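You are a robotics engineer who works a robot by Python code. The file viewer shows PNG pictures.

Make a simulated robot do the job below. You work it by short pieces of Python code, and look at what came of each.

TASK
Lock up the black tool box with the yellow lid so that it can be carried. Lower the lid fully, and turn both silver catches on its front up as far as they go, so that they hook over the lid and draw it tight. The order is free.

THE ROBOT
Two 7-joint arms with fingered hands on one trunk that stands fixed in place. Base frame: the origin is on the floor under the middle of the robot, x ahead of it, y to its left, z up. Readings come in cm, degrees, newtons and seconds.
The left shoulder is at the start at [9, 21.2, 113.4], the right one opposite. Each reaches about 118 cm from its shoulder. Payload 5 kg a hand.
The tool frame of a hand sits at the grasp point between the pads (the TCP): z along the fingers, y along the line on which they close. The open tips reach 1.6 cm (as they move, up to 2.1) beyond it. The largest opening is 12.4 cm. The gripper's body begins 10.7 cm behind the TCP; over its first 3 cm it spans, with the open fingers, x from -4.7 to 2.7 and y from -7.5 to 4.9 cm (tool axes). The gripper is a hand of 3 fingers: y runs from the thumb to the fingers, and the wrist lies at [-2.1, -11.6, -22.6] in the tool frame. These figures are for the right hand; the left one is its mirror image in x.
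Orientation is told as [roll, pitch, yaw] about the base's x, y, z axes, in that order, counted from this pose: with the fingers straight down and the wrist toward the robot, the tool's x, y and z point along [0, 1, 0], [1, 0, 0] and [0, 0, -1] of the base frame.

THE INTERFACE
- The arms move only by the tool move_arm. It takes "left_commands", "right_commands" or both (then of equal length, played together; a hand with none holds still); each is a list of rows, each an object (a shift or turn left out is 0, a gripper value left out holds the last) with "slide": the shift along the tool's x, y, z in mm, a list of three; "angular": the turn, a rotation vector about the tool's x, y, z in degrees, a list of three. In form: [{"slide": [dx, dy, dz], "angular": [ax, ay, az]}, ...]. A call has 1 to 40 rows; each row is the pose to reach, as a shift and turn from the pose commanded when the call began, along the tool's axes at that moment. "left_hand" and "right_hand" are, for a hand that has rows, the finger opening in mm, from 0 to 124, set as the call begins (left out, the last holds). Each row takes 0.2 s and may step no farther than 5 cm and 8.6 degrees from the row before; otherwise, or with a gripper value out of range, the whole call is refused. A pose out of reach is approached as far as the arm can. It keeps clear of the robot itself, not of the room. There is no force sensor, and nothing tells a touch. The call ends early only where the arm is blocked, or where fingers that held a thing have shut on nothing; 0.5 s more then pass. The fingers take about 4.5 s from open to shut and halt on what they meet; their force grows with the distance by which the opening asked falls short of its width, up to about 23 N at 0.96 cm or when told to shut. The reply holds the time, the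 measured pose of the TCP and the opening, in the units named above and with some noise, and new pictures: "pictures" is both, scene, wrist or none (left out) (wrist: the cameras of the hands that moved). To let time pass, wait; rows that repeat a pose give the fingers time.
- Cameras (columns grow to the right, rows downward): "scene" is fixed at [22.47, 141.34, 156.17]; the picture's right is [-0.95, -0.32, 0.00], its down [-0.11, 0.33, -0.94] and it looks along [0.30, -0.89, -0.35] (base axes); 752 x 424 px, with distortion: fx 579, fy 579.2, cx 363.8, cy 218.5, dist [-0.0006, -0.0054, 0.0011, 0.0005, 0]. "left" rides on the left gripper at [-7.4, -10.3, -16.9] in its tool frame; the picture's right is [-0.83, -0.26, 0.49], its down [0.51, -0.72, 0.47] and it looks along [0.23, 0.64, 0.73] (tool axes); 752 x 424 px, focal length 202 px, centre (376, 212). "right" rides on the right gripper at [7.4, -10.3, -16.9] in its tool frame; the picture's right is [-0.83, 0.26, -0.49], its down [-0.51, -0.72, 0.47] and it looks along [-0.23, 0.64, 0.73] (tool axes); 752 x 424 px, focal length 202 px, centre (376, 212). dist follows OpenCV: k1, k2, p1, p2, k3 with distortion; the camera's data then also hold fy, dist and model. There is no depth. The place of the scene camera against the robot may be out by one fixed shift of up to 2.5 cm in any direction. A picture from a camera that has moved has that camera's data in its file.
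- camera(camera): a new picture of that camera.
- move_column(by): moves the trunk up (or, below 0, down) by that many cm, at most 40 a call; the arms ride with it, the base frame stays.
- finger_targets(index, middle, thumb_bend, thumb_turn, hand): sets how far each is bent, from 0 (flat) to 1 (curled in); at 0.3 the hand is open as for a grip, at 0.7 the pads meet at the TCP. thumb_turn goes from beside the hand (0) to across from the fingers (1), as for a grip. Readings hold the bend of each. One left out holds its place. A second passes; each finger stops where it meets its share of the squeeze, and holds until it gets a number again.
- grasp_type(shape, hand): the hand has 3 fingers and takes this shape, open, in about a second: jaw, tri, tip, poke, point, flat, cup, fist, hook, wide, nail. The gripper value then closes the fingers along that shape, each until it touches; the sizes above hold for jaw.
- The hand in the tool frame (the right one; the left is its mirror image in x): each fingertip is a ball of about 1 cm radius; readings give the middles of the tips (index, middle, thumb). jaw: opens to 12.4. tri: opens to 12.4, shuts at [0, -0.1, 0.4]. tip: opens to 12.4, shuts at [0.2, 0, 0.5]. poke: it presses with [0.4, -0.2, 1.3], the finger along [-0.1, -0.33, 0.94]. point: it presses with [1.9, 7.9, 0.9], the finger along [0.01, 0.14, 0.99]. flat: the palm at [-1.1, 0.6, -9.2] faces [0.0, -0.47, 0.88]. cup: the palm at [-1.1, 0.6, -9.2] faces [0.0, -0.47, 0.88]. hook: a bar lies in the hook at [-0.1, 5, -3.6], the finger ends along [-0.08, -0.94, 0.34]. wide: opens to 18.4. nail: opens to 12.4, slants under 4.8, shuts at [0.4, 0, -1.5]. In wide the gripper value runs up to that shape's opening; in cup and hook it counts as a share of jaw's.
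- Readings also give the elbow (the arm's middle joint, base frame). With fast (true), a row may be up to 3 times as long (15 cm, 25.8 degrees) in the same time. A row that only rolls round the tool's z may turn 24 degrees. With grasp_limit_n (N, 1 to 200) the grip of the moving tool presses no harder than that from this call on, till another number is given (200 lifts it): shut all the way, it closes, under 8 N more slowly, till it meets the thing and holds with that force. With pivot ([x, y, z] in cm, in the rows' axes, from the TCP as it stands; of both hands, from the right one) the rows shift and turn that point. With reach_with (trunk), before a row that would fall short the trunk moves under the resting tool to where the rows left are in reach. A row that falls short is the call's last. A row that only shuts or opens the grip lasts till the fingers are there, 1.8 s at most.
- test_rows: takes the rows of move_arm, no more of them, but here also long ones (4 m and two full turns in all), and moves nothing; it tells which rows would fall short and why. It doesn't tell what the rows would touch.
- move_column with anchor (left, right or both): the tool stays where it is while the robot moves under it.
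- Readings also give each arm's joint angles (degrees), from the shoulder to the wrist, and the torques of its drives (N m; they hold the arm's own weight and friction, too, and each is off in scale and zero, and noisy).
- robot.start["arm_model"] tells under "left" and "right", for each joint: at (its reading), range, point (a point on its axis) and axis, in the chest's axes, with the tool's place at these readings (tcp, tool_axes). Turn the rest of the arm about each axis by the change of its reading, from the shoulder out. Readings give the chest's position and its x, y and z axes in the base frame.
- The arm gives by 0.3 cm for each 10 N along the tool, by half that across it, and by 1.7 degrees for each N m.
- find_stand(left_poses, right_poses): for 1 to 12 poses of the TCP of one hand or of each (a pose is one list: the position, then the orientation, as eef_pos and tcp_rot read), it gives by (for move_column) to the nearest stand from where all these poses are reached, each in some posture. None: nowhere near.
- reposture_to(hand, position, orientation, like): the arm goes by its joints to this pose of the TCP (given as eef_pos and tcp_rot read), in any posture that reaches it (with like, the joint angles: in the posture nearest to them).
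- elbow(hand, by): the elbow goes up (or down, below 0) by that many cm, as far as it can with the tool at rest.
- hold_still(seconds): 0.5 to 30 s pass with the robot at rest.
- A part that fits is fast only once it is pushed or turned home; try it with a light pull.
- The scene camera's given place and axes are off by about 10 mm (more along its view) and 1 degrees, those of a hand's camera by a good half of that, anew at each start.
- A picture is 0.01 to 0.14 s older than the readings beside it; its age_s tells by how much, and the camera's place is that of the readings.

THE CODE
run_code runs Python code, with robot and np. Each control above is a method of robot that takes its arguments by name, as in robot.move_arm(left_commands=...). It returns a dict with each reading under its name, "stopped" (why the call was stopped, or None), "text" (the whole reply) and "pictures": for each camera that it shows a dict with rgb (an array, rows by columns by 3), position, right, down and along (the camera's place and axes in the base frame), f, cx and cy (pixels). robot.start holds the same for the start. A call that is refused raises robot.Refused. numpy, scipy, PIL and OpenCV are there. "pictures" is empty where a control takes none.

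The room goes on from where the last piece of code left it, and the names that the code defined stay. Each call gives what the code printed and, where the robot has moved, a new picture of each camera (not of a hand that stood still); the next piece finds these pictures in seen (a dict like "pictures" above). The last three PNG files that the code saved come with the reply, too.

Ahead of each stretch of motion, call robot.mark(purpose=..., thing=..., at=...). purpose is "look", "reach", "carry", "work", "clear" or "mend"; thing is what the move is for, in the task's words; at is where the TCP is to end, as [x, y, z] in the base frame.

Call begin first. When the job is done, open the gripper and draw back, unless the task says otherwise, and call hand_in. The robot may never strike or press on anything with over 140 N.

Request:
begin()

```text
The code runs in /workdir/runs/start0.
time_s: 0.0
left_eef_pos: [54.78, 66.3, 135.78]
left_tcp_rot: [-0.1, -0.1, 0.0]
left_width: 12.35
left_shape: jaw
left_bend: [0.3, 0.3, 0.3, 0.97]
left_fingertips: [[-0.96, 7.09, 0.32], [1.63, 7.11, 0.47], [0.04, -7.21, 0.18]]
left_joint angles: [43.9, 107.7, 27.9, 83.3, 105.6, -91.8, 1.7]
left_joint torques: [15.04, 36.75, 14.73, -4.2, 0.0, 1.42, 0.04]
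left_elbow: [9.42, 66.32, 129.74]
right_eef_pos: [59.19, 9.85, 136.18]
right_tcp_rot: [0.0, 0.0, 0.0]
right_width: 12.38
right_shape: jaw
right_bend: [0.3, 0.3, 0.3, 0.97]
right_fingertips: [[0.93, 7.09, 0.35], [-1.61, 7.25, 0.54], [0.07, -7.18, 0.22]]
right_joint angles: [153.0, 16.0, -64.5, 97.3, -95.0, 114.0, -101.4]
right_joint torques: [24.77, 0.3, 8.52, -7.28, -1.8, -0.23, 0.56]
right_elbow: [49.22, -31.18, 137.65]
trunk travel left (down, up): [-32.5, 23.8]
chest position: [7.42, -0.1, 114.52]
chest axes: [[0.8312, -0.0002, -0.556], [0.0002, 1.0, 0.0], [0.556, -0.0001, 0.8312]]
at 0 s; pictures: scene, right, left
```

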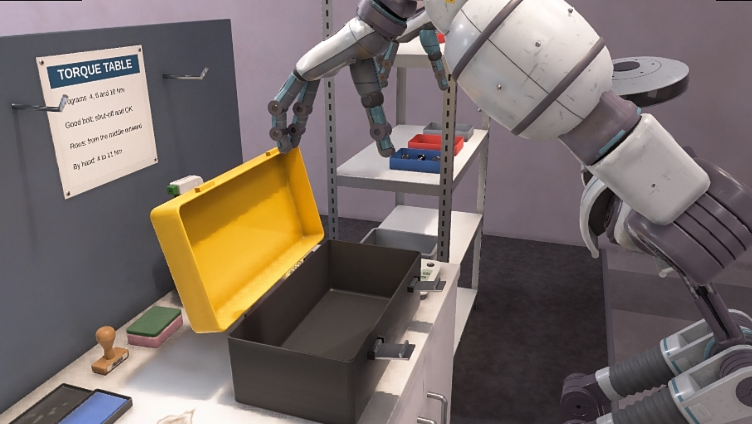

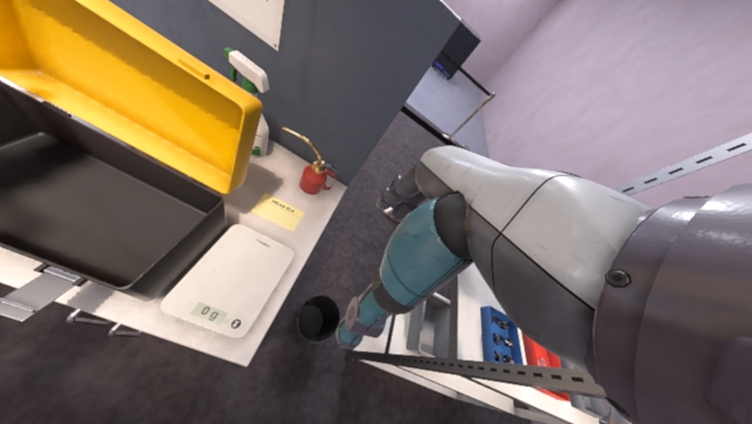

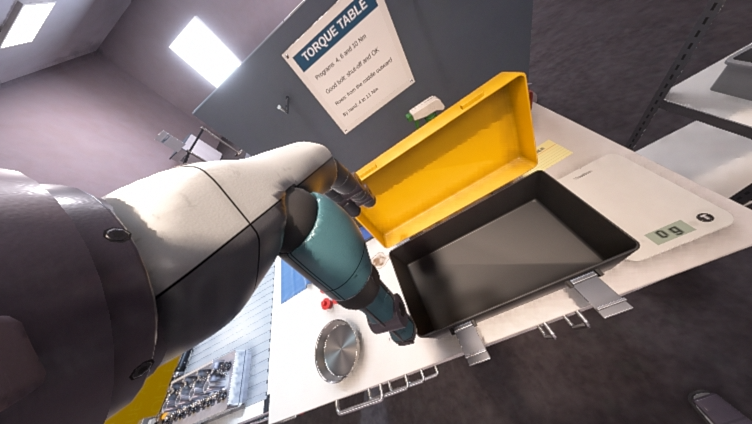

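```python
from PIL import Image
import json
S=robot.start
print(S.keys())
for k,v in S['pictures'].items():
    print(k,{a:b for a,b in v.items() if a!='rgb'})
    Image.fromarray(v['rgb']).resize((1504,848),Image.LANCZOS).save(f's_{k}.png')
print(S['arm_model'])
```

```text
dict_keys(['stopped', 'text', 'time_s', 'left_eef_pos', 'left_tcp_rot', 'left_width', 'left_shape', 'left_bend', 'left_fingertips', 'left_joint angles', 'left_joint torques', 'left_elbow', 'right_eef_pos', 'right_tcp_rot', 'right_width', 'right_shape', 'right_bend', 'right_fingertips', 'right_joint angles', 'right_joint torques', 'right_elbow', 'trunk travel left (down, up)', 'chest position', 'chest axes', 'pictures', 'arm_model'])
scene {'position': array([ 22.47, 141.34, 156.17]), 'right': array([-0.9487, -0.3163,  0.    ]), 'down': array([-0.1101,  0.3303, -0.9374]), 'along': array([ 0.2965, -0.8893, -0.3482]), 'f': 579.0, 'cx': 363.8, 'cy': 218.5, 'fy': 579.2, 'dist': array([-0.0006, -0.0054,  0.0011,  0.0005,  0.    ]), 'model': 'radial', 'age_s': 0.025}
right {'position': array([ 48.96,  17.32, 152.96]), 'right': array([ 0.2605, -0.8305,  0.4923]), 'down': array([-0.7209, -0.5065, -0.4731]), 'along': array([ 0.6422, -0.2317, -0.7307]), 'f': 202.4, 'cx': 376.0, 'cy': 212.0, 'age_s': 0.049}
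left {'position': array([ 44.46,  58.86, 152.74]), 'right': array([-0.2615, -0.8308, -0.4913]), 'down': array([-0.7223,  0.5061, -0.4714]), 'along': array([ 0.6403,  0.2316, -0.7324]), 'f': 202.4, 'cx': 376.0, 'cy': 212.0, 'age_s': 0.023}
{'left': {'at': [43.93, 107.7, 27.91, 83.28, 105.64, -91.75, 1.72], 'range': [[-66.0, 170.0], [-23.0, 147.0], [-147.0, 147.0], [2.0, 144.0], [-164.0, 164.0], [-115.0, 115.0], [-172.0, 172.0]], 'point': [[2.0, 12.79, 0.0], [2.0, 21.17, 0.0], [-1.03, 34.85, 3.14], [-6.92, 66.24, 13.83], [-3.57, 69.27, 27.69], [5.44, 68.38, 56.32], [10.64, 68.38, 54.51]], 'axis': [[0.0, -1.0, 0.0], [0.7201, 0.0, 0.6938], [0.2109, -0.9527, -0.2189], [0.9212, 0.2687, -0.2815], [-0.3001, 0.0298, -0.9534], [-0.0098, -0.9996, -0.0281], [-0.9442, 0.0, 0.3293]], 'slides': [False, False, False, False, False, False, False], 'tcp': [27.61, 66.24, 44.01], 'tool_axes': [[-0.0001, 1.0, -0.0003], [0.8312, 0.0002, 0.5559], [0.5559, -0.0002, -0.8312]]}, 'right': {'at': [153.02, 15.99, -64.47, 97.35, -94.96, 114.01, -101.38], 'range': [[-66.0, 170.0], [-23.0, 147.0], [-147.0, 147.0], [2.0, 144.0], [-164.0, 164.0], [-115.0, 115.0], [-172.0, 172.0]], 'point': [[2.0, -12.8, 0.0], [2.0, -21.17, 0.0], [8.26, -25.13, 12.29], [21.89, -31.24, 42.48], [18.72, -19.16, 50.02], [8.97, 7.73, 59.15], [14.16, 7.73, 57.34]], 'axis': [[0.0, -1.0, 0.0], [0.8912, 0.0, -0.4536], [0.4361, -0.2755, 0.8567], [-0.8581, -0.4142, 0.3036], [-0.3248, 0.8956, 0.304], [-0.3222, 0.1974, -0.9259], [0.9444, -0.0002, -0.3287]], 'slides': [False, False, False, False, False, False, False], 'tcp': [31.14, 9.86, 46.86], 'tool_axes': [[0.0002, 1.0, 0.0001], [0.8309, -0.0003, 0.5564], [0.5564, 0.0, -0.8309]]}}
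at 0 s; pictures: s_scene.png, s_right.png, s_left.png
```

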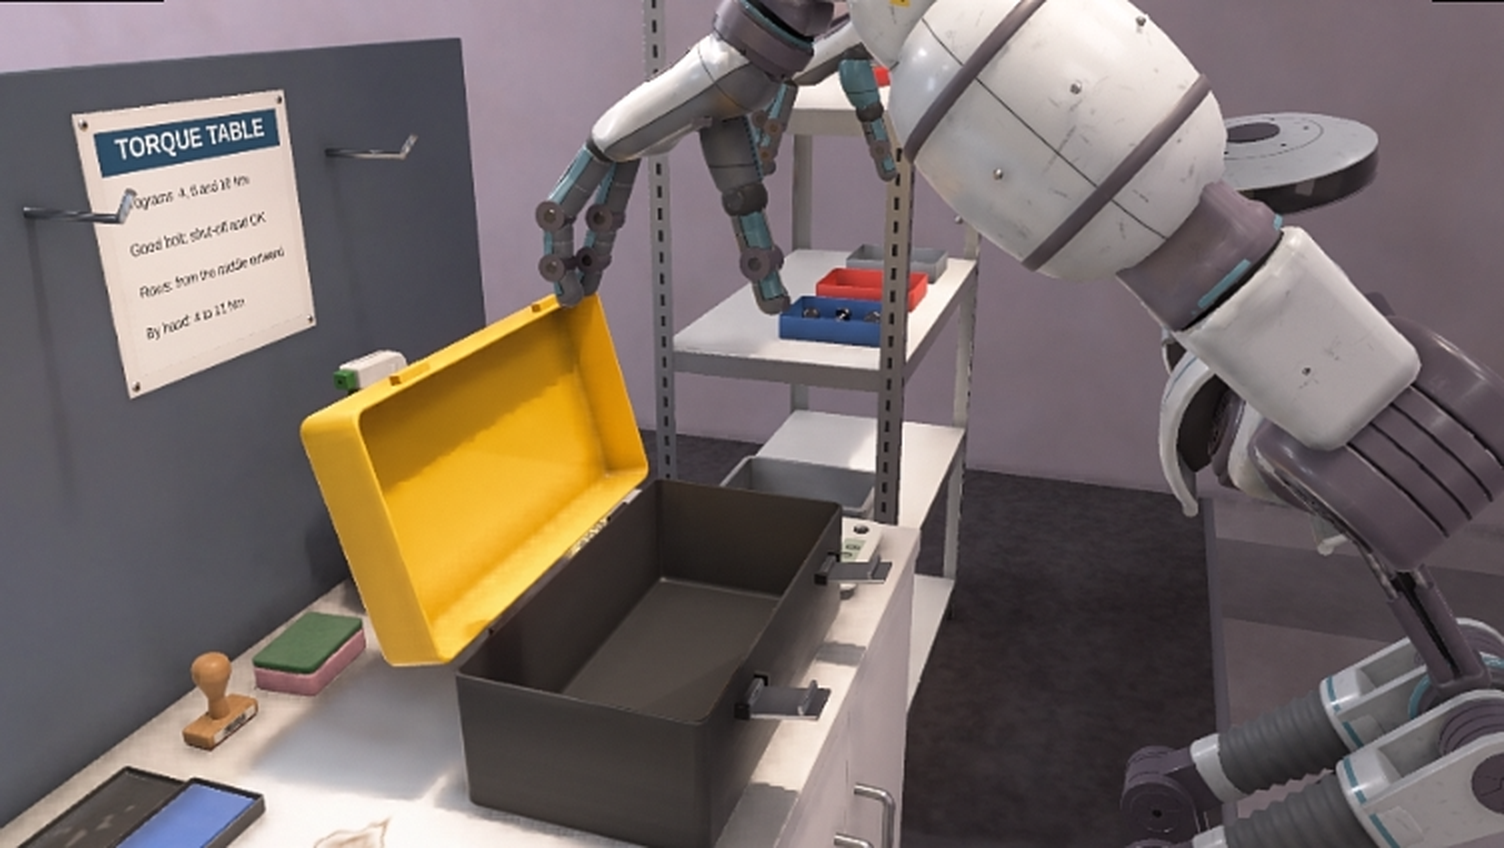

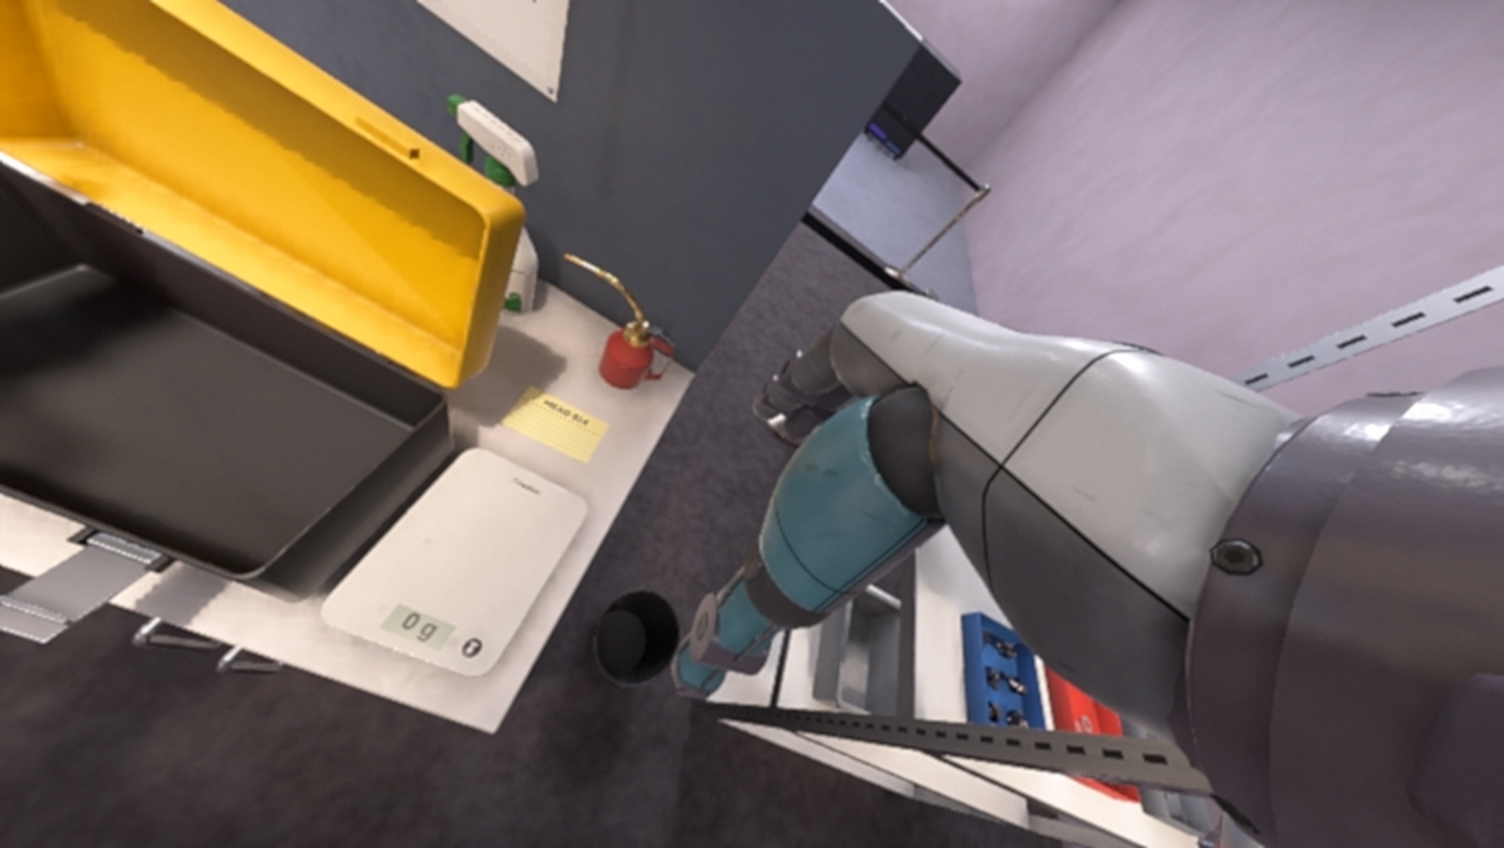

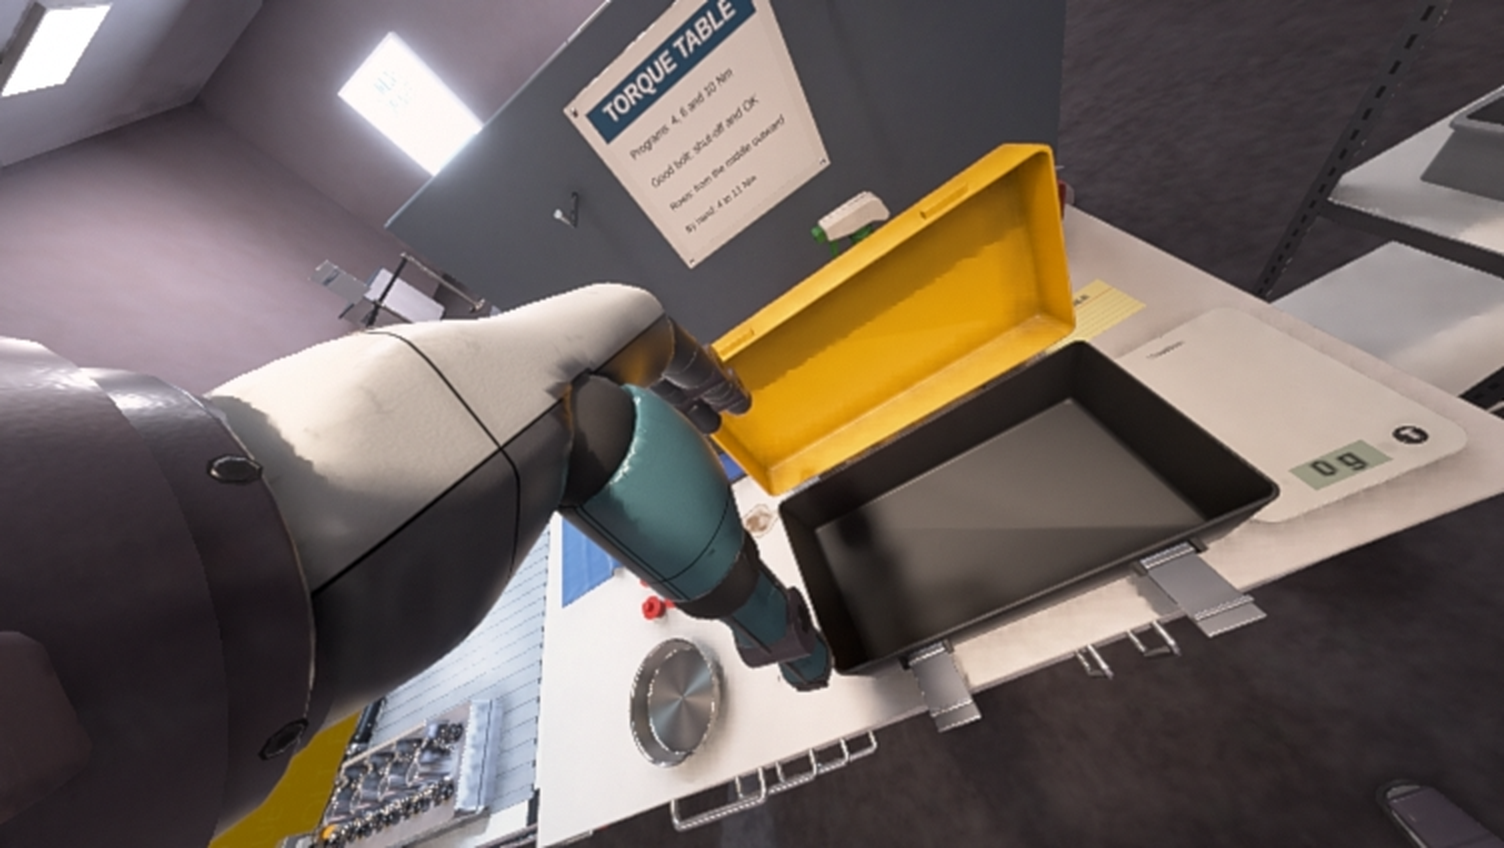

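```python
from PIL import ImageDraw
P0=S['pictures']
def crop(pic,box,scale,name=None,grid=10):
    im=Image.fromarray(pic['rgb'] if isinstance(pic,dict) else pic).crop(box)
    im=im.resize((im.width*scale,im.height*scale),Image.BICUBIC)
    d=ImageDraw.Draw(im)
    for x in range((box[0]//grid+1)*grid,box[2],grid):
        X=(x-box[0]+0.5)*scale
        d.line([(X,0),(X,6)],fill=(0,255,0)); d.text((X-8,7),str(x),fill=(0,255,0))
    for y in range((box[1]//grid+1)*grid,box[3],grid):
        Y=(y-box[1]+0.5)*scale
        d.line([(0,Y),(6,Y)],fill=(0,255,0)); d.text((8,Y-5),str(y),fill=(0,255,0))
    if name: im.save(name)
    return im
def avg(cam,n=6):
    ps=[robot.camera(camera=cam)['pictures'][cam] for i in range(n)]
    p=dict(ps[0]); p['rgb']=np.mean([q['rgb'] for q in ps],axis=0).round().astype(np.uint8)
    for k in ['position','right','down','along']: p[k]=np.mean([q[k] for q in ps],axis=0)
    return p
A={c:avg(c) for c in ['scene','left','right']}
crop(A['scene'],(340,240,470,380),8,'c1.png')
crop(A['left'],(430,240,650,380),6,'c2.png')
crop(A['right'],(0,230,160,340),8,'c3.png')
```

```text
at 0 s; pictures: c1.png, c2.png, c3.png
```

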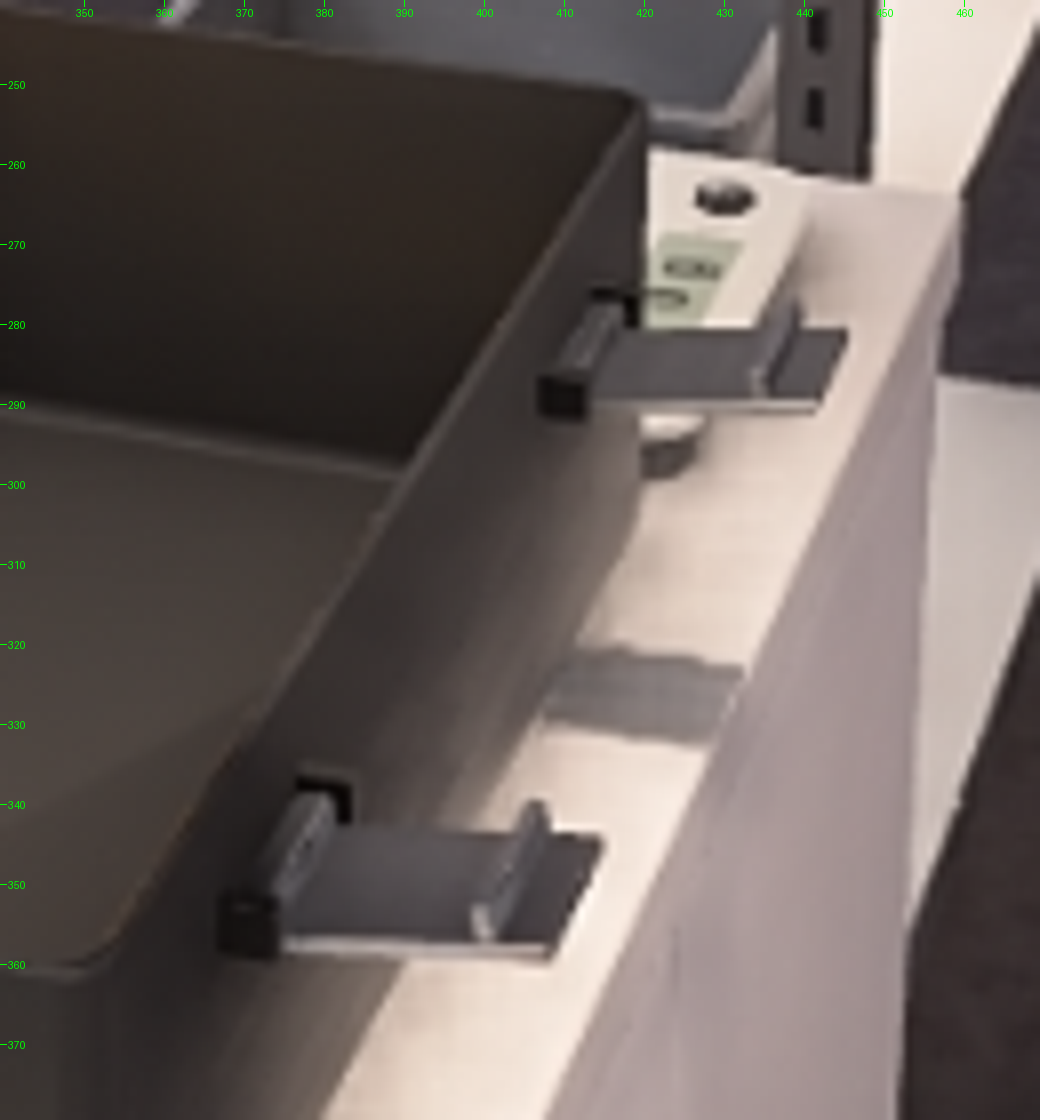

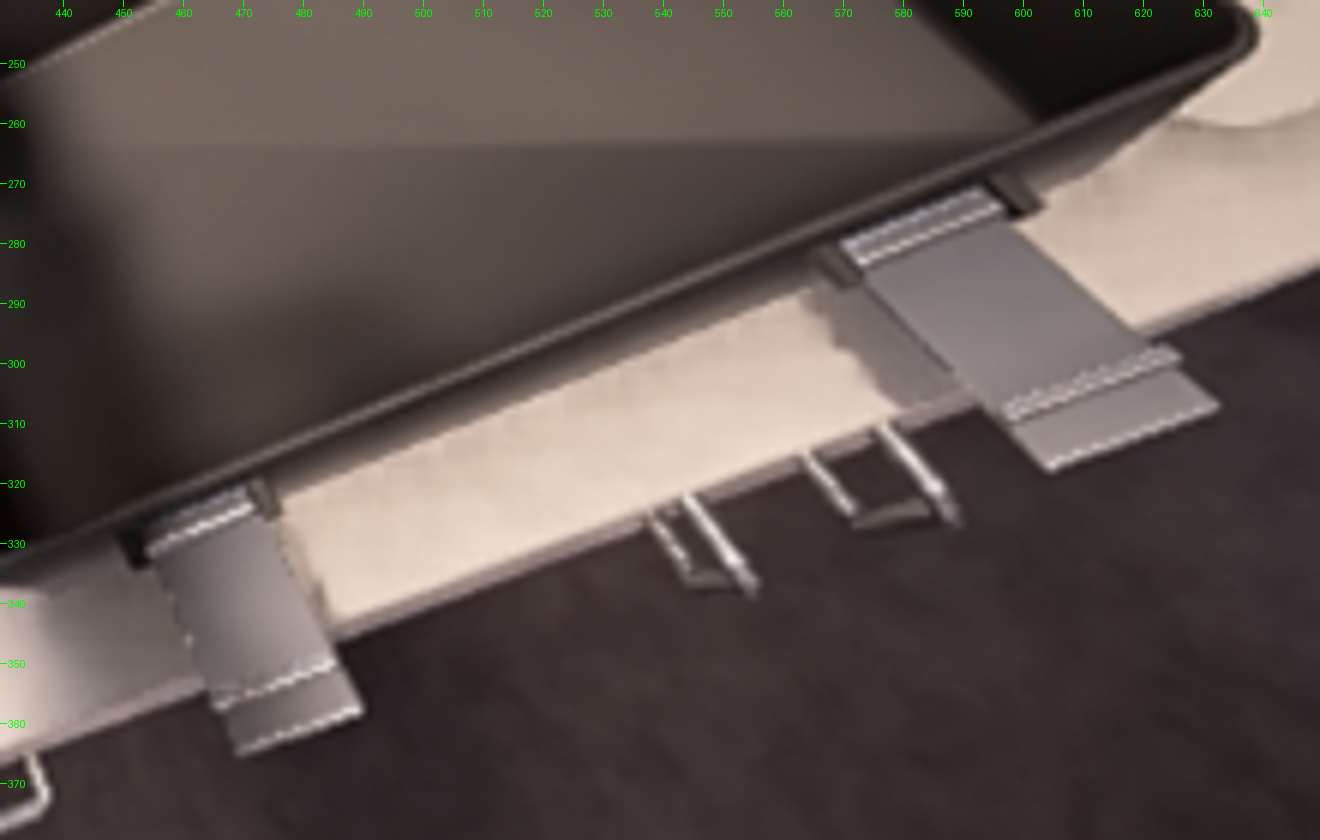

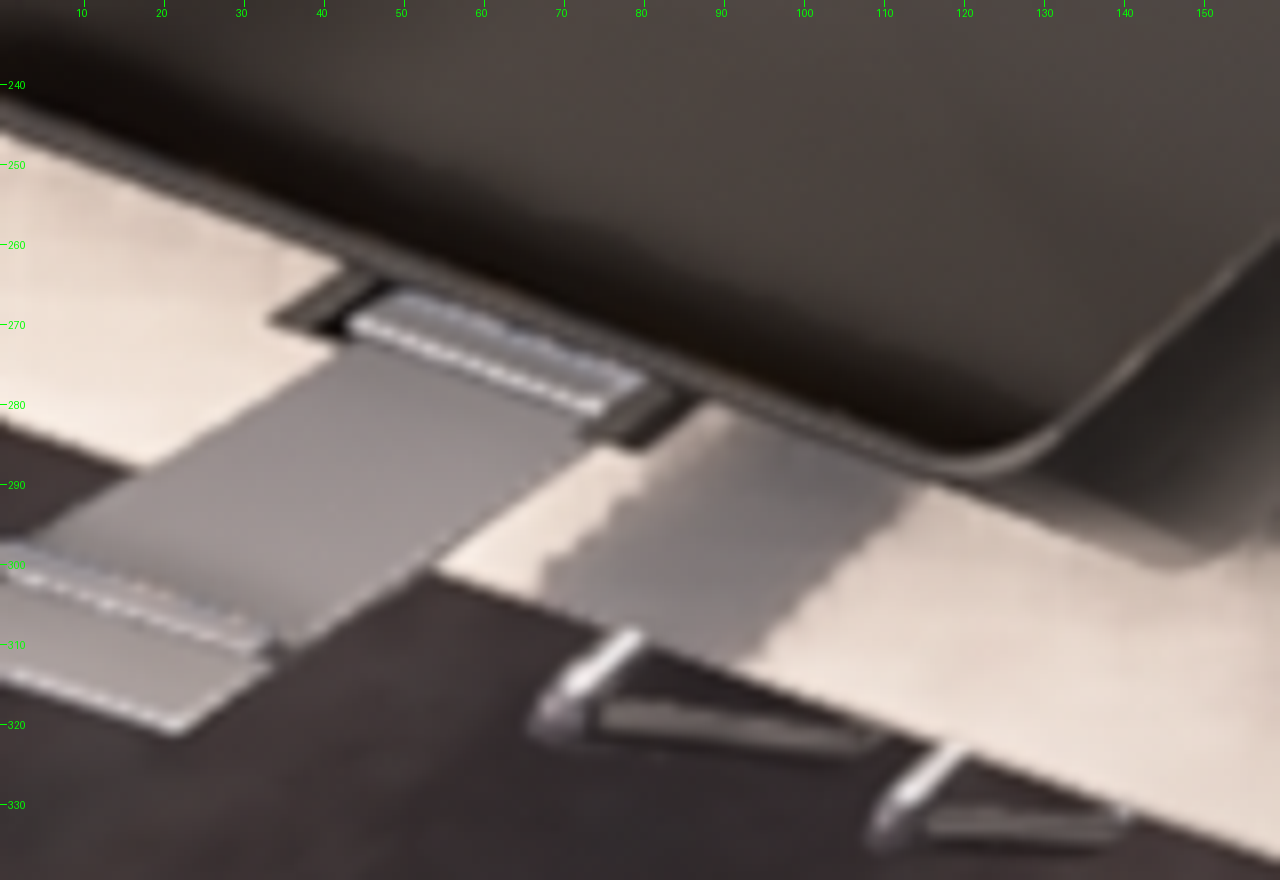

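```python
crop(A['scene'],(140,130,440,424),4,'c1.png',20)
crop(A['left'],(340,50,660,350),4,'c2.png',20)
crop(A['right'],(0,0,320,320),4,'c3.png',20)
```

```text
at 0 s; pictures: c1.png, c2.png, c3.png
```

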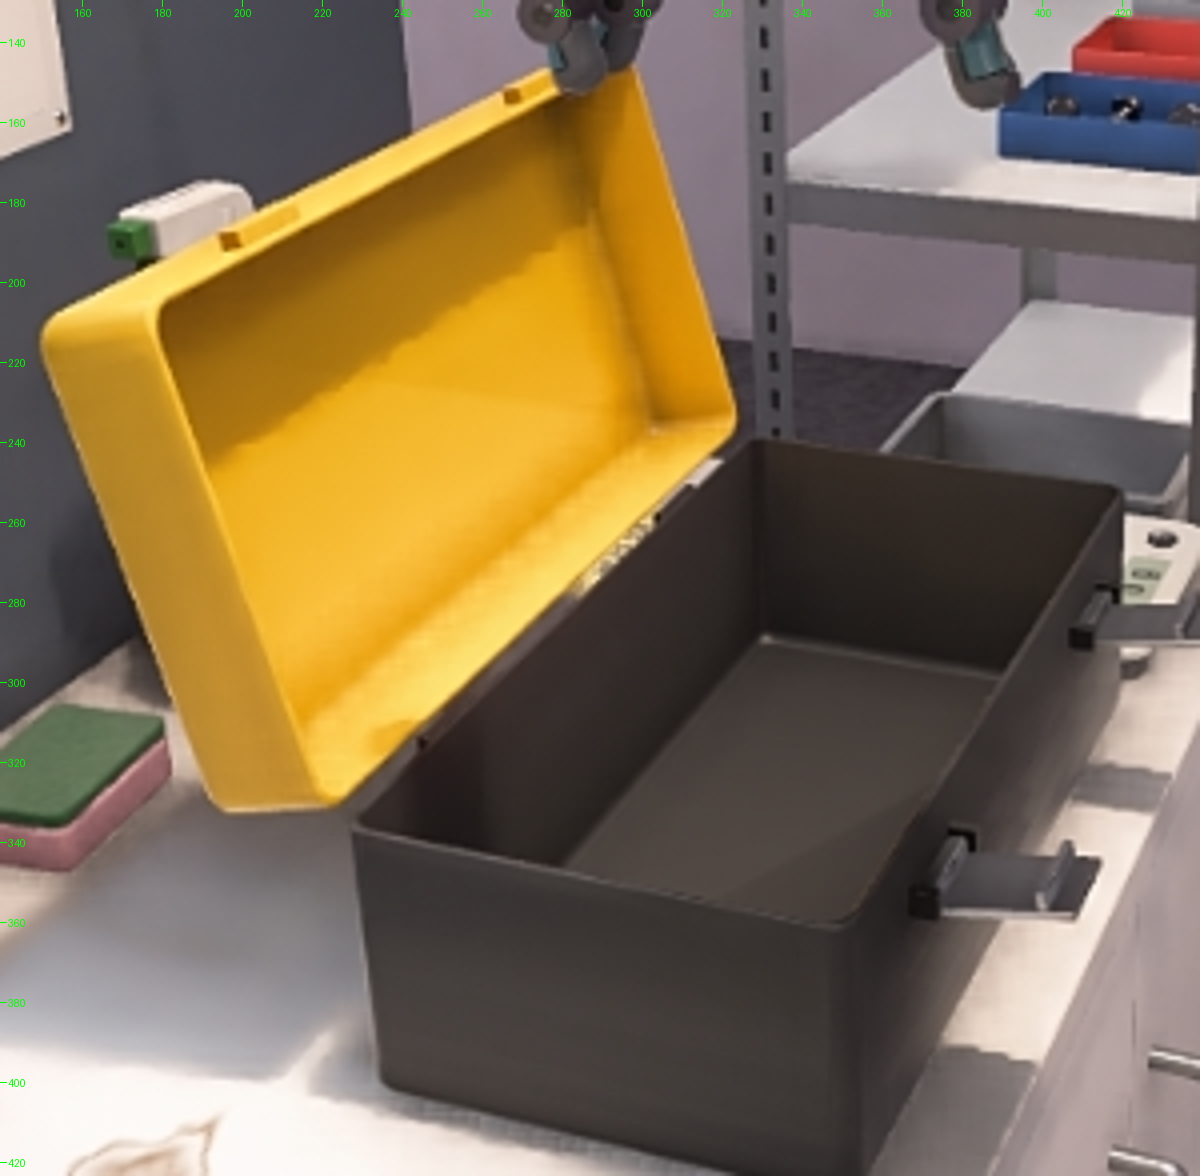

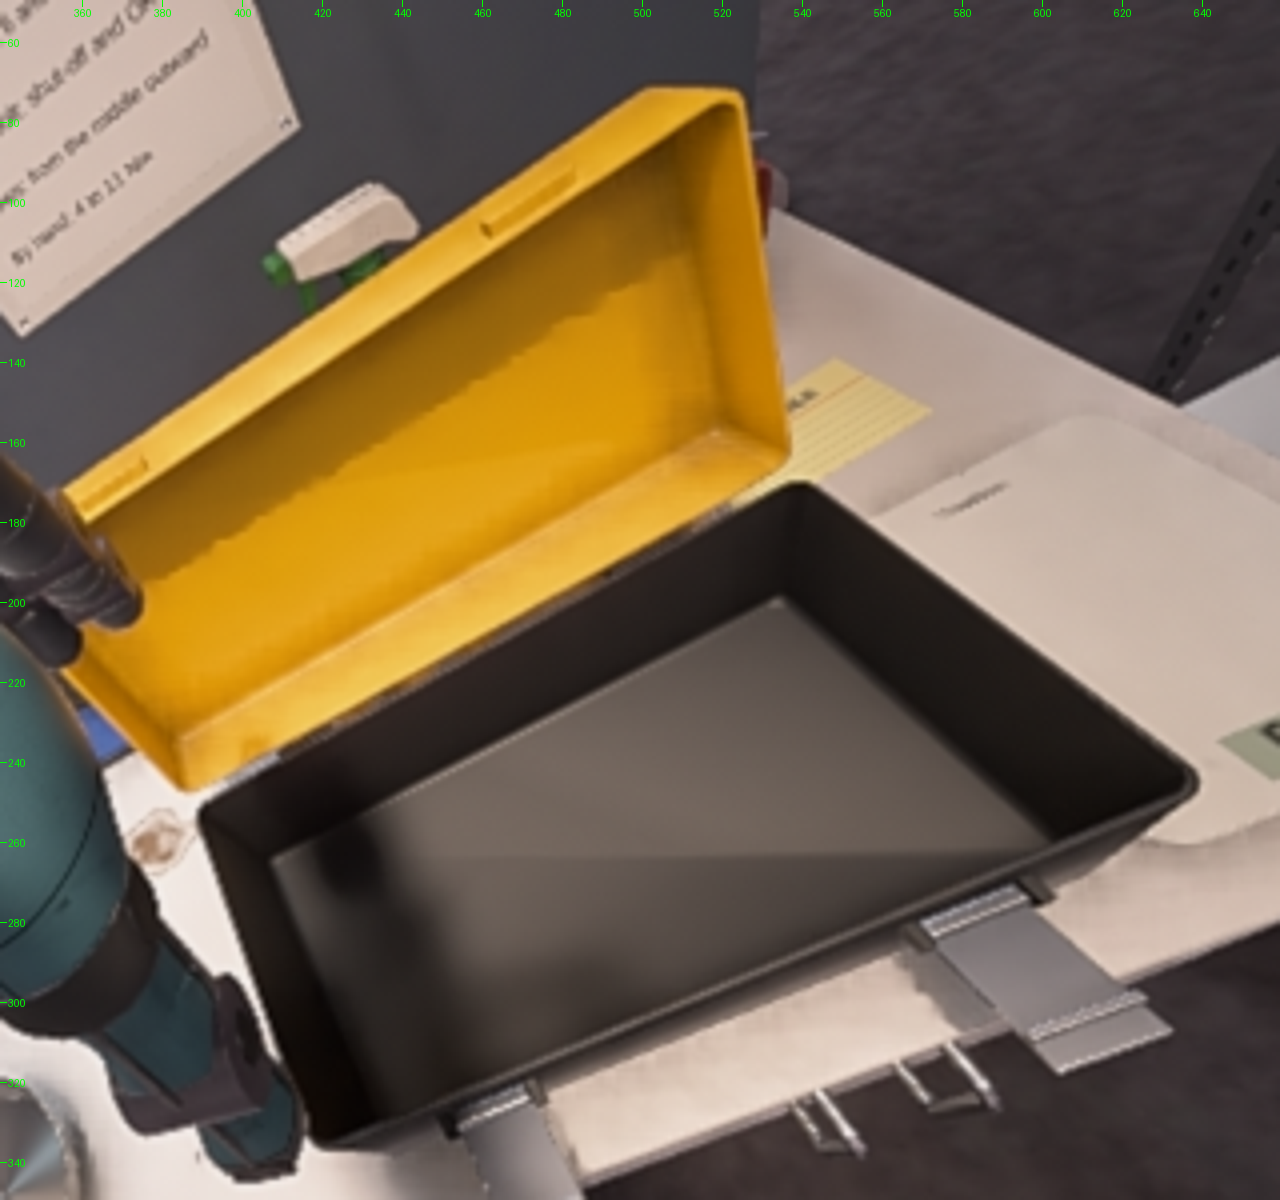

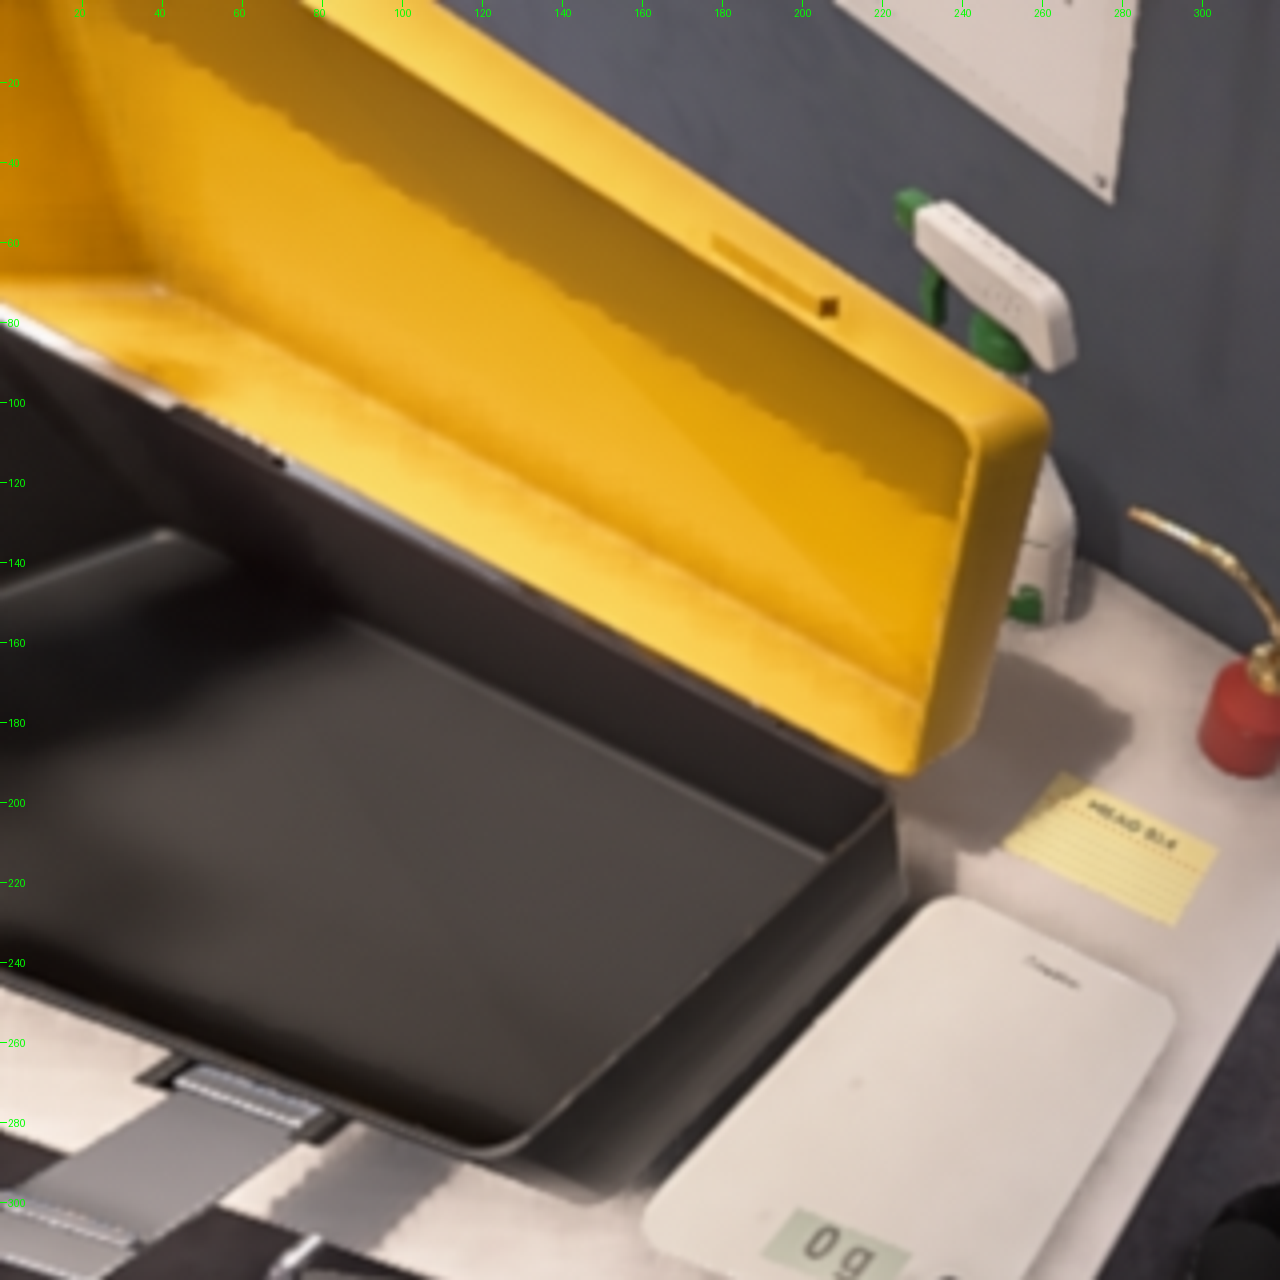

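```python
from scipy.spatial.transform import Rotation as Rot
from scipy.optimize import least_squares
np.set_printoptions(precision=2,suppress=True,linewidth=150)
def camR(p): return np.array([p['right'],p['down'],p['along']]).T
def proj(p,X,d=None):
    R=camR(p); c=np.array(p['position'],float)
    if d is not None:
        c=c+R@d[:3]; R=R@Rot.from_rotvec(np.radians(d[3:])).as_matrix()
    q=(np.atleast_2d(X)-c)@R
    x=q[:,0]/q[:,2]; y=q[:,1]/q[:,2]
    if 'dist' in p:
        k1,k2,p1,p2,k3=p['dist']; r2=x*x+y*y; s=1+k1*r2+k2*r2*r2
        x,y=x*s+2*p1*x*y+p2*(r2+2*x*x), y*s+p1*(r2+2*y*y)+2*p2*x*y
    return np.stack([p['f']*x+p['cx']-0.5,p.get('fy',p['f'])*y+p['cy']-0.5],1)
R0=np.array([[0,1,0],[1,0,0],[0,0,-1.]]).T
def toolR(rpy): return Rot.from_euler('xyz',rpy,degrees=True).as_matrix()@R0
def rpy(R): return Rot.from_matrix(R@R0.T).as_euler('xyz',degrees=True)
def tips(r,h): return np.array(r[h+'_eef_pos'])+np.array(r[h+'_fingertips'])@toolR(r[h+'_tcp_rot']).T
for h in ['left','right']:
    print(h,tips(S,h),proj(A['scene'],tips(S,h)),proj(A[h],tips(S,h)))
im=crop(A['scene'],(250,20,470,170),6)
d=ImageDraw.Draw(im)
for h in ['left','right']:
    for u,v in proj(A['scene'],tips(S,h)):
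        X=(u-250+.5)*6;Y=(v-20+.5)*6; d.ellipse([X-4,Y-4,X+4,Y+4],fill=(255,0,0))
im.save('c1.png')
obs={
'RcTipR':dict(scene=(445.3,280.5),left=(632.7,307),right=(22,321.3)),
'RcTipL':dict(scene=(441.3,289.7),left=(604.3,317.7)),
'LcTipR':dict(scene=(415,344),left=(490,358)),
'LcTipL':dict(scene=(408.3,357.7),left=(469.3,365.3)),
'RkL':dict(scene=(267.5,153.3),left=(461,106.5),right=(178.5,59.5)),
'RkR':dict(left=(482.5,93),right=(206.3,76)),
'LkL':dict(scene=(197,189.3),left=(360,176)),
'LkR':dict(scene=(213,182.5),left=(375.5,165)),
'floorBR':dict(scene=(330.5,289),left=(534.3,199)),
'floorBL':dict(left=(407.5,264.5),right=(40.5,133)),
'posterBR':dict(scene=(157.3,162),left=(414.3,81),right=(277.3,50.3)),
'posterBL':dict(scene=(65,199.3),left=(345,133.5)),
'button':dict(scene=(430,264.3),left=(704.7,217.2),right=(235.7,323.5)),
'tablecorner':dict(scene=(459.5,264),right=(247,366)),
'note1':dict(left=(548,139),right=(265,192.5)),
'note2':dict(left=(572.3,152),right=(303.5,211.7)),
'rimFR':dict(scene=(419,251.3),left=(638,244.5),right=(123,287.5)),
'rimFL':dict(scene=(350.5,360.5),left=(419,335.5)),
'rimBL':dict(scene=(228.5,335.5),left=(389.5,252)),
'rimBR':dict(scene=(328.5,239.5),left=(540,170),right=(221.5,198)),
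'RcPivL':dict(scene=(410,287),left=(568.5,283.5),right=(39.5,267)),
'RcPivR':dict(scene=(416.5,276),left=(599.5,271),right=(79,281)),
'LcPivL':dict(scene=(371,352.5),left=(451,331)),
'LcPivR':dict(scene=(380,337),left=(474,322)),
'nozzle':dict(scene=(171.5,189.5),left=(408.5,116.5),right=(227,51)),
}
cams=['scene','left','right']; names=list(obs)
def res(x):
    D={c:x[6*i:6*i+6] for i,c in enumerate(cams)}; X=x[18:].reshape(-1,3); r=[]
    for n,P in zip(names,X):
        for c,uv in obs[n].items(): r+=list((proj(A[c],P,D[c])[0]-uv)/0.7)
    r+=list(D['scene']/np.array([.7,.7,1.2,.7,.7,.7]))
    for c in cams[1:]: r+=list(D[c]/np.array([.4,.4,.6,.4,.4,.4]))
    return np.array(r)
x0=np.r_[np.zeros(18),np.tile([65,45,110.],len(names))]
o=least_squares(res,x0,loss='soft_l1')
print(o.x[:18].reshape(3,6))
D={c:o.x[6*i:6*i+6] for i,c in enumerate(cams)}
for n,P in zip(names,o.x[18:].reshape(-1,3)): print(n,P,[ (proj(A[c],P,D[c])[0]-uv).round(1) for c,uv in obs[n].items()])
```

```text
left [[ 61.87  65.34 135.47]
 [ 61.89  67.93 135.32]
 [ 47.57  66.34 135.59]] [[274.03 150.8 ]
 [265.89 155.87]
 [362.66 159.31]] [[363.87 202.24]
 [348.01 213.15]
 [392.89 331.11]]
right [[ 66.28  10.78 135.83]
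 [ 66.44   8.24 135.64]
 [ 52.01   9.92 135.96]] [[362.18  95.25]
 [364.92  94.52]
 [422.4   97.08]] [[387.65 202.9 ]
 [403.29 212.99]
 [357.53 332.12]]
[[-0.8   0.07  5.11 -0.33 -1.44  0.07]
 [-0.17  0.29  0.03  0.   -0.06 -0.13]
 [ 0.23  0.11 -0.2  -0.09 -0.16  0.01]]
RcTipR [ 43.42  41.61 105.47] [array([0. , 0.1]), array([0.1, 0. ]), array([-0. , -0.1])]
RcTipL [ 43.33  45.55 105.55] [array([-0.2,  0. ]), array([0.1, 0.1])]
LcTipR [ 43.3   63.6  105.33] [array([0.1, 0. ]), array([-0.1, -0.1])]
LcTipL [ 43.29  67.42 105.35] [array([0.1, 0. ]), array([-0.1, -0.1])]
RkL [ 76.48  45.62 127.94] [array([0.4, 0.6]), array([0.2, 0.3]), array([ 0.4, -1.6])]
RkR [ 76.49  41.72 127.86] [array([-0. , -0.1]), array([-0. ,  0.1])]
LkL [ 76.47  67.64 127.83] [array([0.2, 0.3]), array([-0.4, -0.4])]
LkR [ 76.29  63.77 127.87] [array([-0.2, -0.2]), array([0.2, 0.3])]
floorBR [69.15 35.88 96.55] [array([-0.1, -0. ]), array([0. , 0.1])]
floorBL [69.15 73.25 96.23] [array([-0. , -0.1]), array([-0. ,  0.1])]
posterBR [101.95  45.28 124.18] [array([-0.1,  0.3]), array([ 0.5, -0.1]), array([-0.1, -0.3])]
posterBL [101.72  68.95 124.09] [array([-0.1, -0.1]), array([0.2, 0.2])]
button [51.36 19.82 97.79] [array([-0. ,  0.2]), array([0.2, 0.1]), array([-0. , -0.4])]
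tablecorner [45.69 13.51 95.94] [array([ 0.2, -0. ]), array([ 0. , -0.1])]
note1 [ 74.89  29.66 108.72] [array([-0.3, -0.6]), array([-0.2,  0.7])]
note2 [78.74 17.89 91.92] [array([-0.4, -0.9]), array([-0.3, 21.7])]
rimFR [ 50.08  35.49 107.86] [array([ 0., -0.]), array([0. , 0.1]), array([ 0. , -0.1])]
rimFL [ 49.94  73.67 107.46] [array([-0.3, -0.1]), array([0.3, 0.3])]
rimBL [ 69.44  73.65 107.48] [array([0., 0.]), array([-0.1, -0.1])]
rimBR [ 69.39  35.47 107.84] [array([-0. , -0.2]), array([-0.2,  0. ]), array([0. , 0.3])]
RcPivL [ 49.02  45.96 105.35] [array([-0.2,  0. ]), array([0.1, 0.1]), array([-0.,  0.])]
RcPivR [ 49.03  41.17 105.4 ] [array([-0. , -0.4]), array([-0.4,  0.2]), array([0.1, 0.4])]
LcPivL [ 48.93  67.87 105.3 ] [array([-0.2, -0. ]), array([0.1, 0.1])]
LcPivR [ 49.    63.15 105.11] [array([0.3, 0. ]), array([-0.2, -0.2])]
nozzle [ 94.08  51.76 121.28] [array([-0.1, -0.3]), array([-0. ,  0.2]), array([0. , 0.1])]
at 0 s; pictures: c1.png
```

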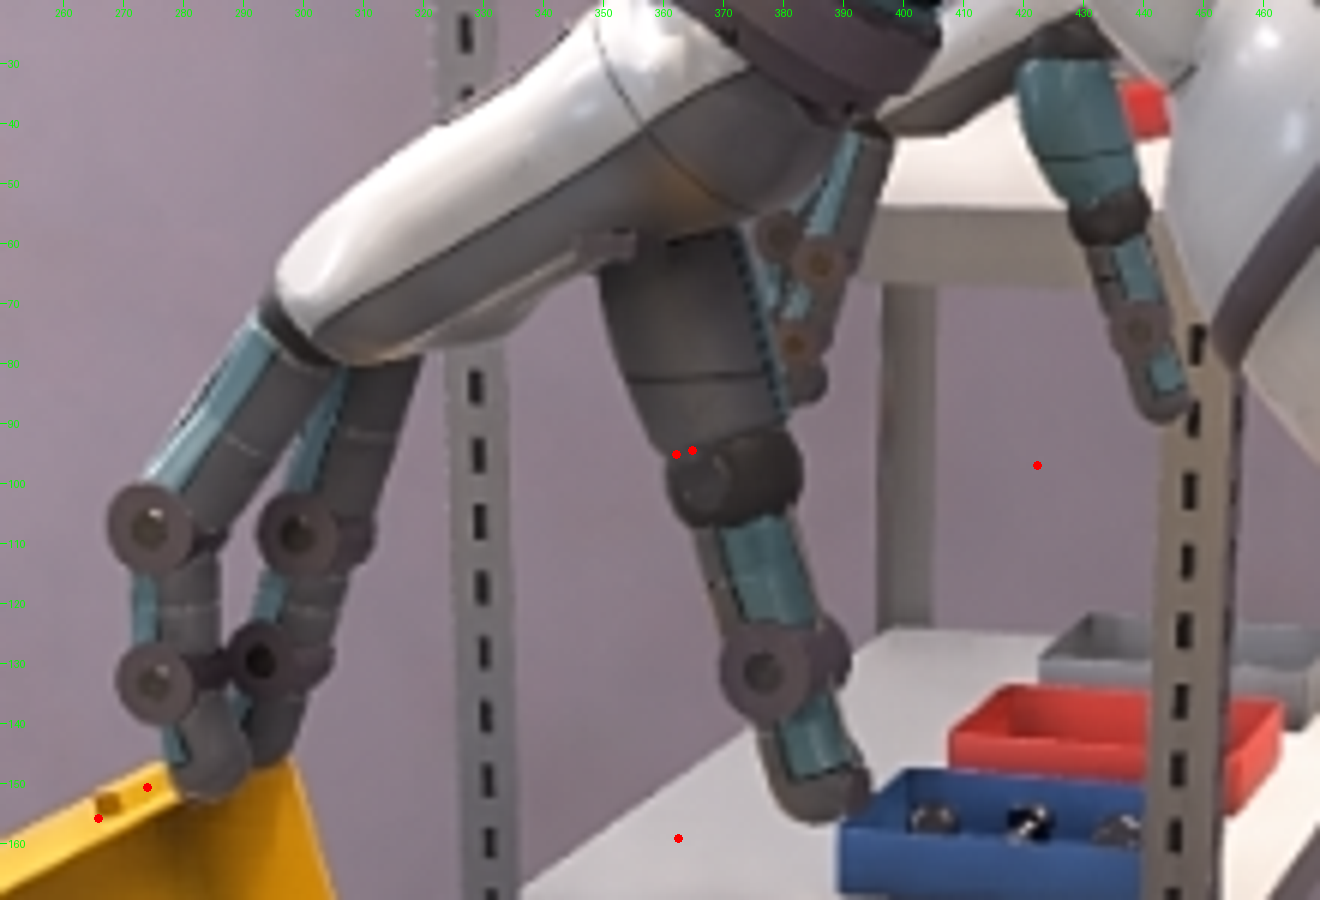

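```python
obs.pop('note1');obs.pop('note2')
obs['note']=dict(left=(548,139),right=(303.5,211.7))
obs['note2']=dict(left=(572.3,152),right=(292.7,230.5))
names=list(obs)
tl=tips(S,'left');tr=tips(S,'right')
known=[(tl[0],(293.5,141.5)),(tl[1],(284.5,146.8)),(tl[2],(385.3,149.5)),(tr[2],(443,85.3)),(tr[1],(383.8,83))]
def res(x):
    D={c:x[6*i:6*i+6] for i,c in enumerate(cams)}; X=x[18:].reshape(-1,3); r=[]
    for n,P in zip(names,X):
        for c,uv in obs[n].items(): r+=list((proj(A[c],P,D[c])[0]-uv)/0.5)
    for P,uv in known: r+=list((proj(A['scene'],P,D['scene'])[0]-uv)/1.2)
    r+=list(D['scene']/np.array([1.5,1.5,2.5,.8,.8,.8]))
    for c in cams[1:]: r+=list(D[c]/np.array([.4,.4,.6,.4,.4,.4]))
    Q=dict(zip(names,X))
    for a,b in [('rimFR','rimFL'),('rimBR','rimBL'),('rimFR','rimBR'),('RcPivL','LcPivL'),('RkL','LkL'),('posterBR','posterBL'),('note','tablecorner'),('floorBR','floorBL')]: r.append((Q[a][2]-Q[b][2])/0.15)
    return np.array(r)
x0=np.r_[np.zeros(18),np.tile([65,45,110.],len(names))]
o=least_squares(res,x0,loss='soft_l1')
print(o.x[:18].reshape(3,6))
D={c:o.x[6*i:6*i+6] for i,c in enumerate(cams)}
Q=dict(zip(names,o.x[18:].reshape(-1,3)))
for n,P in Q.items(): print(n,P,[ (proj(A[c],P,D[c])[0]-uv).round(1) for c,uv in obs[n].items()])
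for P,uv in known: print(proj(A['scene'],P,D['scene'])[0]-uv)
def ray(p,uv,d):
    R=camR(p); c=np.array(p['position'],float)+R@d[:3]; R=R@Rot.from_rotvec(np.radians(d[3:])).as_matrix()
    v=R@np.array([(uv[0]+.5-p['cx'])/p['f'],(uv[1]+.5-p['cy'])/p['f'],1]); return c,v/np.linalg.norm(v)
def onplane(p,uv,d,ax,val):
    c,v=ray(p,uv,d); return c+v*(val-c[ax])/v[ax]
yl=Q['rimFL'][1]+0.2
for n,uv in dict(lidTopBack=(150,213),lidRimTop=(178,205),lidRimBot=(221,331),lidTopBot=(195,332),boxbot=(235,400)).items():
    print(n,onplane(A['scene'],uv,D['scene'],1,yl))
```

```text
[[-1.35 -0.11  3.7  -0.76 -1.33  0.26]
 [-0.55  0.27  0.24 -0.1  -0.17  0.23]
 [ 0.35  0.1  -0.02 -0.07 -0.21  0.1 ]]
RcTipR [ 43.51  41.97 104.68] [array([0.1, 0.1]), array([ 0.1, -0. ]), array([-0. , -0.2])]
RcTipL [ 43.43  45.98 104.81] [array([-0.1,  0. ]), array([0. , 0.1])]
LcTipR [ 43.45  64.3  104.74] [array([0.1, 0. ]), array([-0.1, -0.1])]
LcTipL [ 43.46  68.17 104.79] [array([0.1, 0. ]), array([-0.1, -0.1])]
RkL [ 77.    45.88 127.58] [array([0.3, 0.4]), array([0.1, 0.2]), array([ 0.3, -1.4])]
RkR [ 77.01  41.93 127.49] [array([-0.2, -0.2]), array([-0.1,  0.2])]
LkL [ 77.08  68.14 127.58] [array([0.2, 0.3]), array([-0.4, -0.5])]
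LkR [ 76.87  64.23 127.59] [array([-0.2, -0.2]), array([0.2, 0.3])]
floorBR [69.61 36.12 95.53] [array([-0.1,  0.1]), array([ 0.1, -0. ])]
floorBL [69.66 74.01 95.49] [array([ 0.2, -0.1]), array([-0. , -0.1])]
posterBR [102.76  45.52 123.77] [array([-0.1,  0.1]), array([ 0.3, -0.2]), array([-0.2, -0.1])]
posterBL [102.66  69.42 123.78] [array([-0.,  0.]), array([0., 0.])]
button [51.52 19.82 96.68] [array([-0. ,  0.2]), array([ 0.1, -0.1]), array([-0.1, -0.1])]
tablecorner [45.78 13.42 94.76] [array([ 0.1, -0.1]), array([-0. , -0.1])]
rimFR [ 50.26  35.73 107.06] [array([-0., -0.]), array([-0.1,  0.1]), array([0.1, 0.1])]
rimFL [ 50.21  74.49 107.  ] [array([-0.3, -0.1]), array([0.2, 0.4])]
rimBL [ 69.96  74.4  107.01] [array([ 0.1, -0. ]), array([-0.2, -0.1])]
rimBR [ 69.85  35.68 107.05] [array([-0.1, -0.2]), array([-0.2,  0. ]), array([-0. ,  0.6])]
RcPivL [ 49.2   46.37 104.61] [array([-0.2, -0. ]), array([ 0.2, -0. ]), array([-0.1, -0.1])]
RcPivR [ 49.21  41.51 104.61] [array([-0. , -0.4]), array([-0.4,  0.1]), array([0.1, 0.4])]
LcPivL [ 49.18  68.59 104.71] [array([-0.2,  0.1]), array([0.2, 0.1])]
LcPivR [ 49.23  63.83 104.52] [array([0.3, 0. ]), array([-0.2, -0.3])]
nozzle [ 94.83  52.1  120.85] [array([-0. , -0.4]), array([-0.2,  0.2]), array([-0. ,  0.3])]
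note [84.12 21.21 94.8 ] [array([-0. ,  0.2]), array([ 0.2, -0. ])]
note2 [76.68 20.79 94.86] [array([-0. , -0.1]), array([-0. ,  0.1])]
[-0.84 -0.14]
[-0.12 -0.14]
[ 0.56 -0.04]
[0.41 0.06]
[-0.18  0.42]
lidTopBack [ 80.88  74.69 125.69]
lidRimTop [ 75.76  74.69 127.48]
lidRimBot [ 71.02  74.69 107.74]
lidTopBot [ 75.81  74.69 106.61]
boxbot [69.91 74.69 95.29]
at 0 s; pictures: none, as the robot has not moved
```

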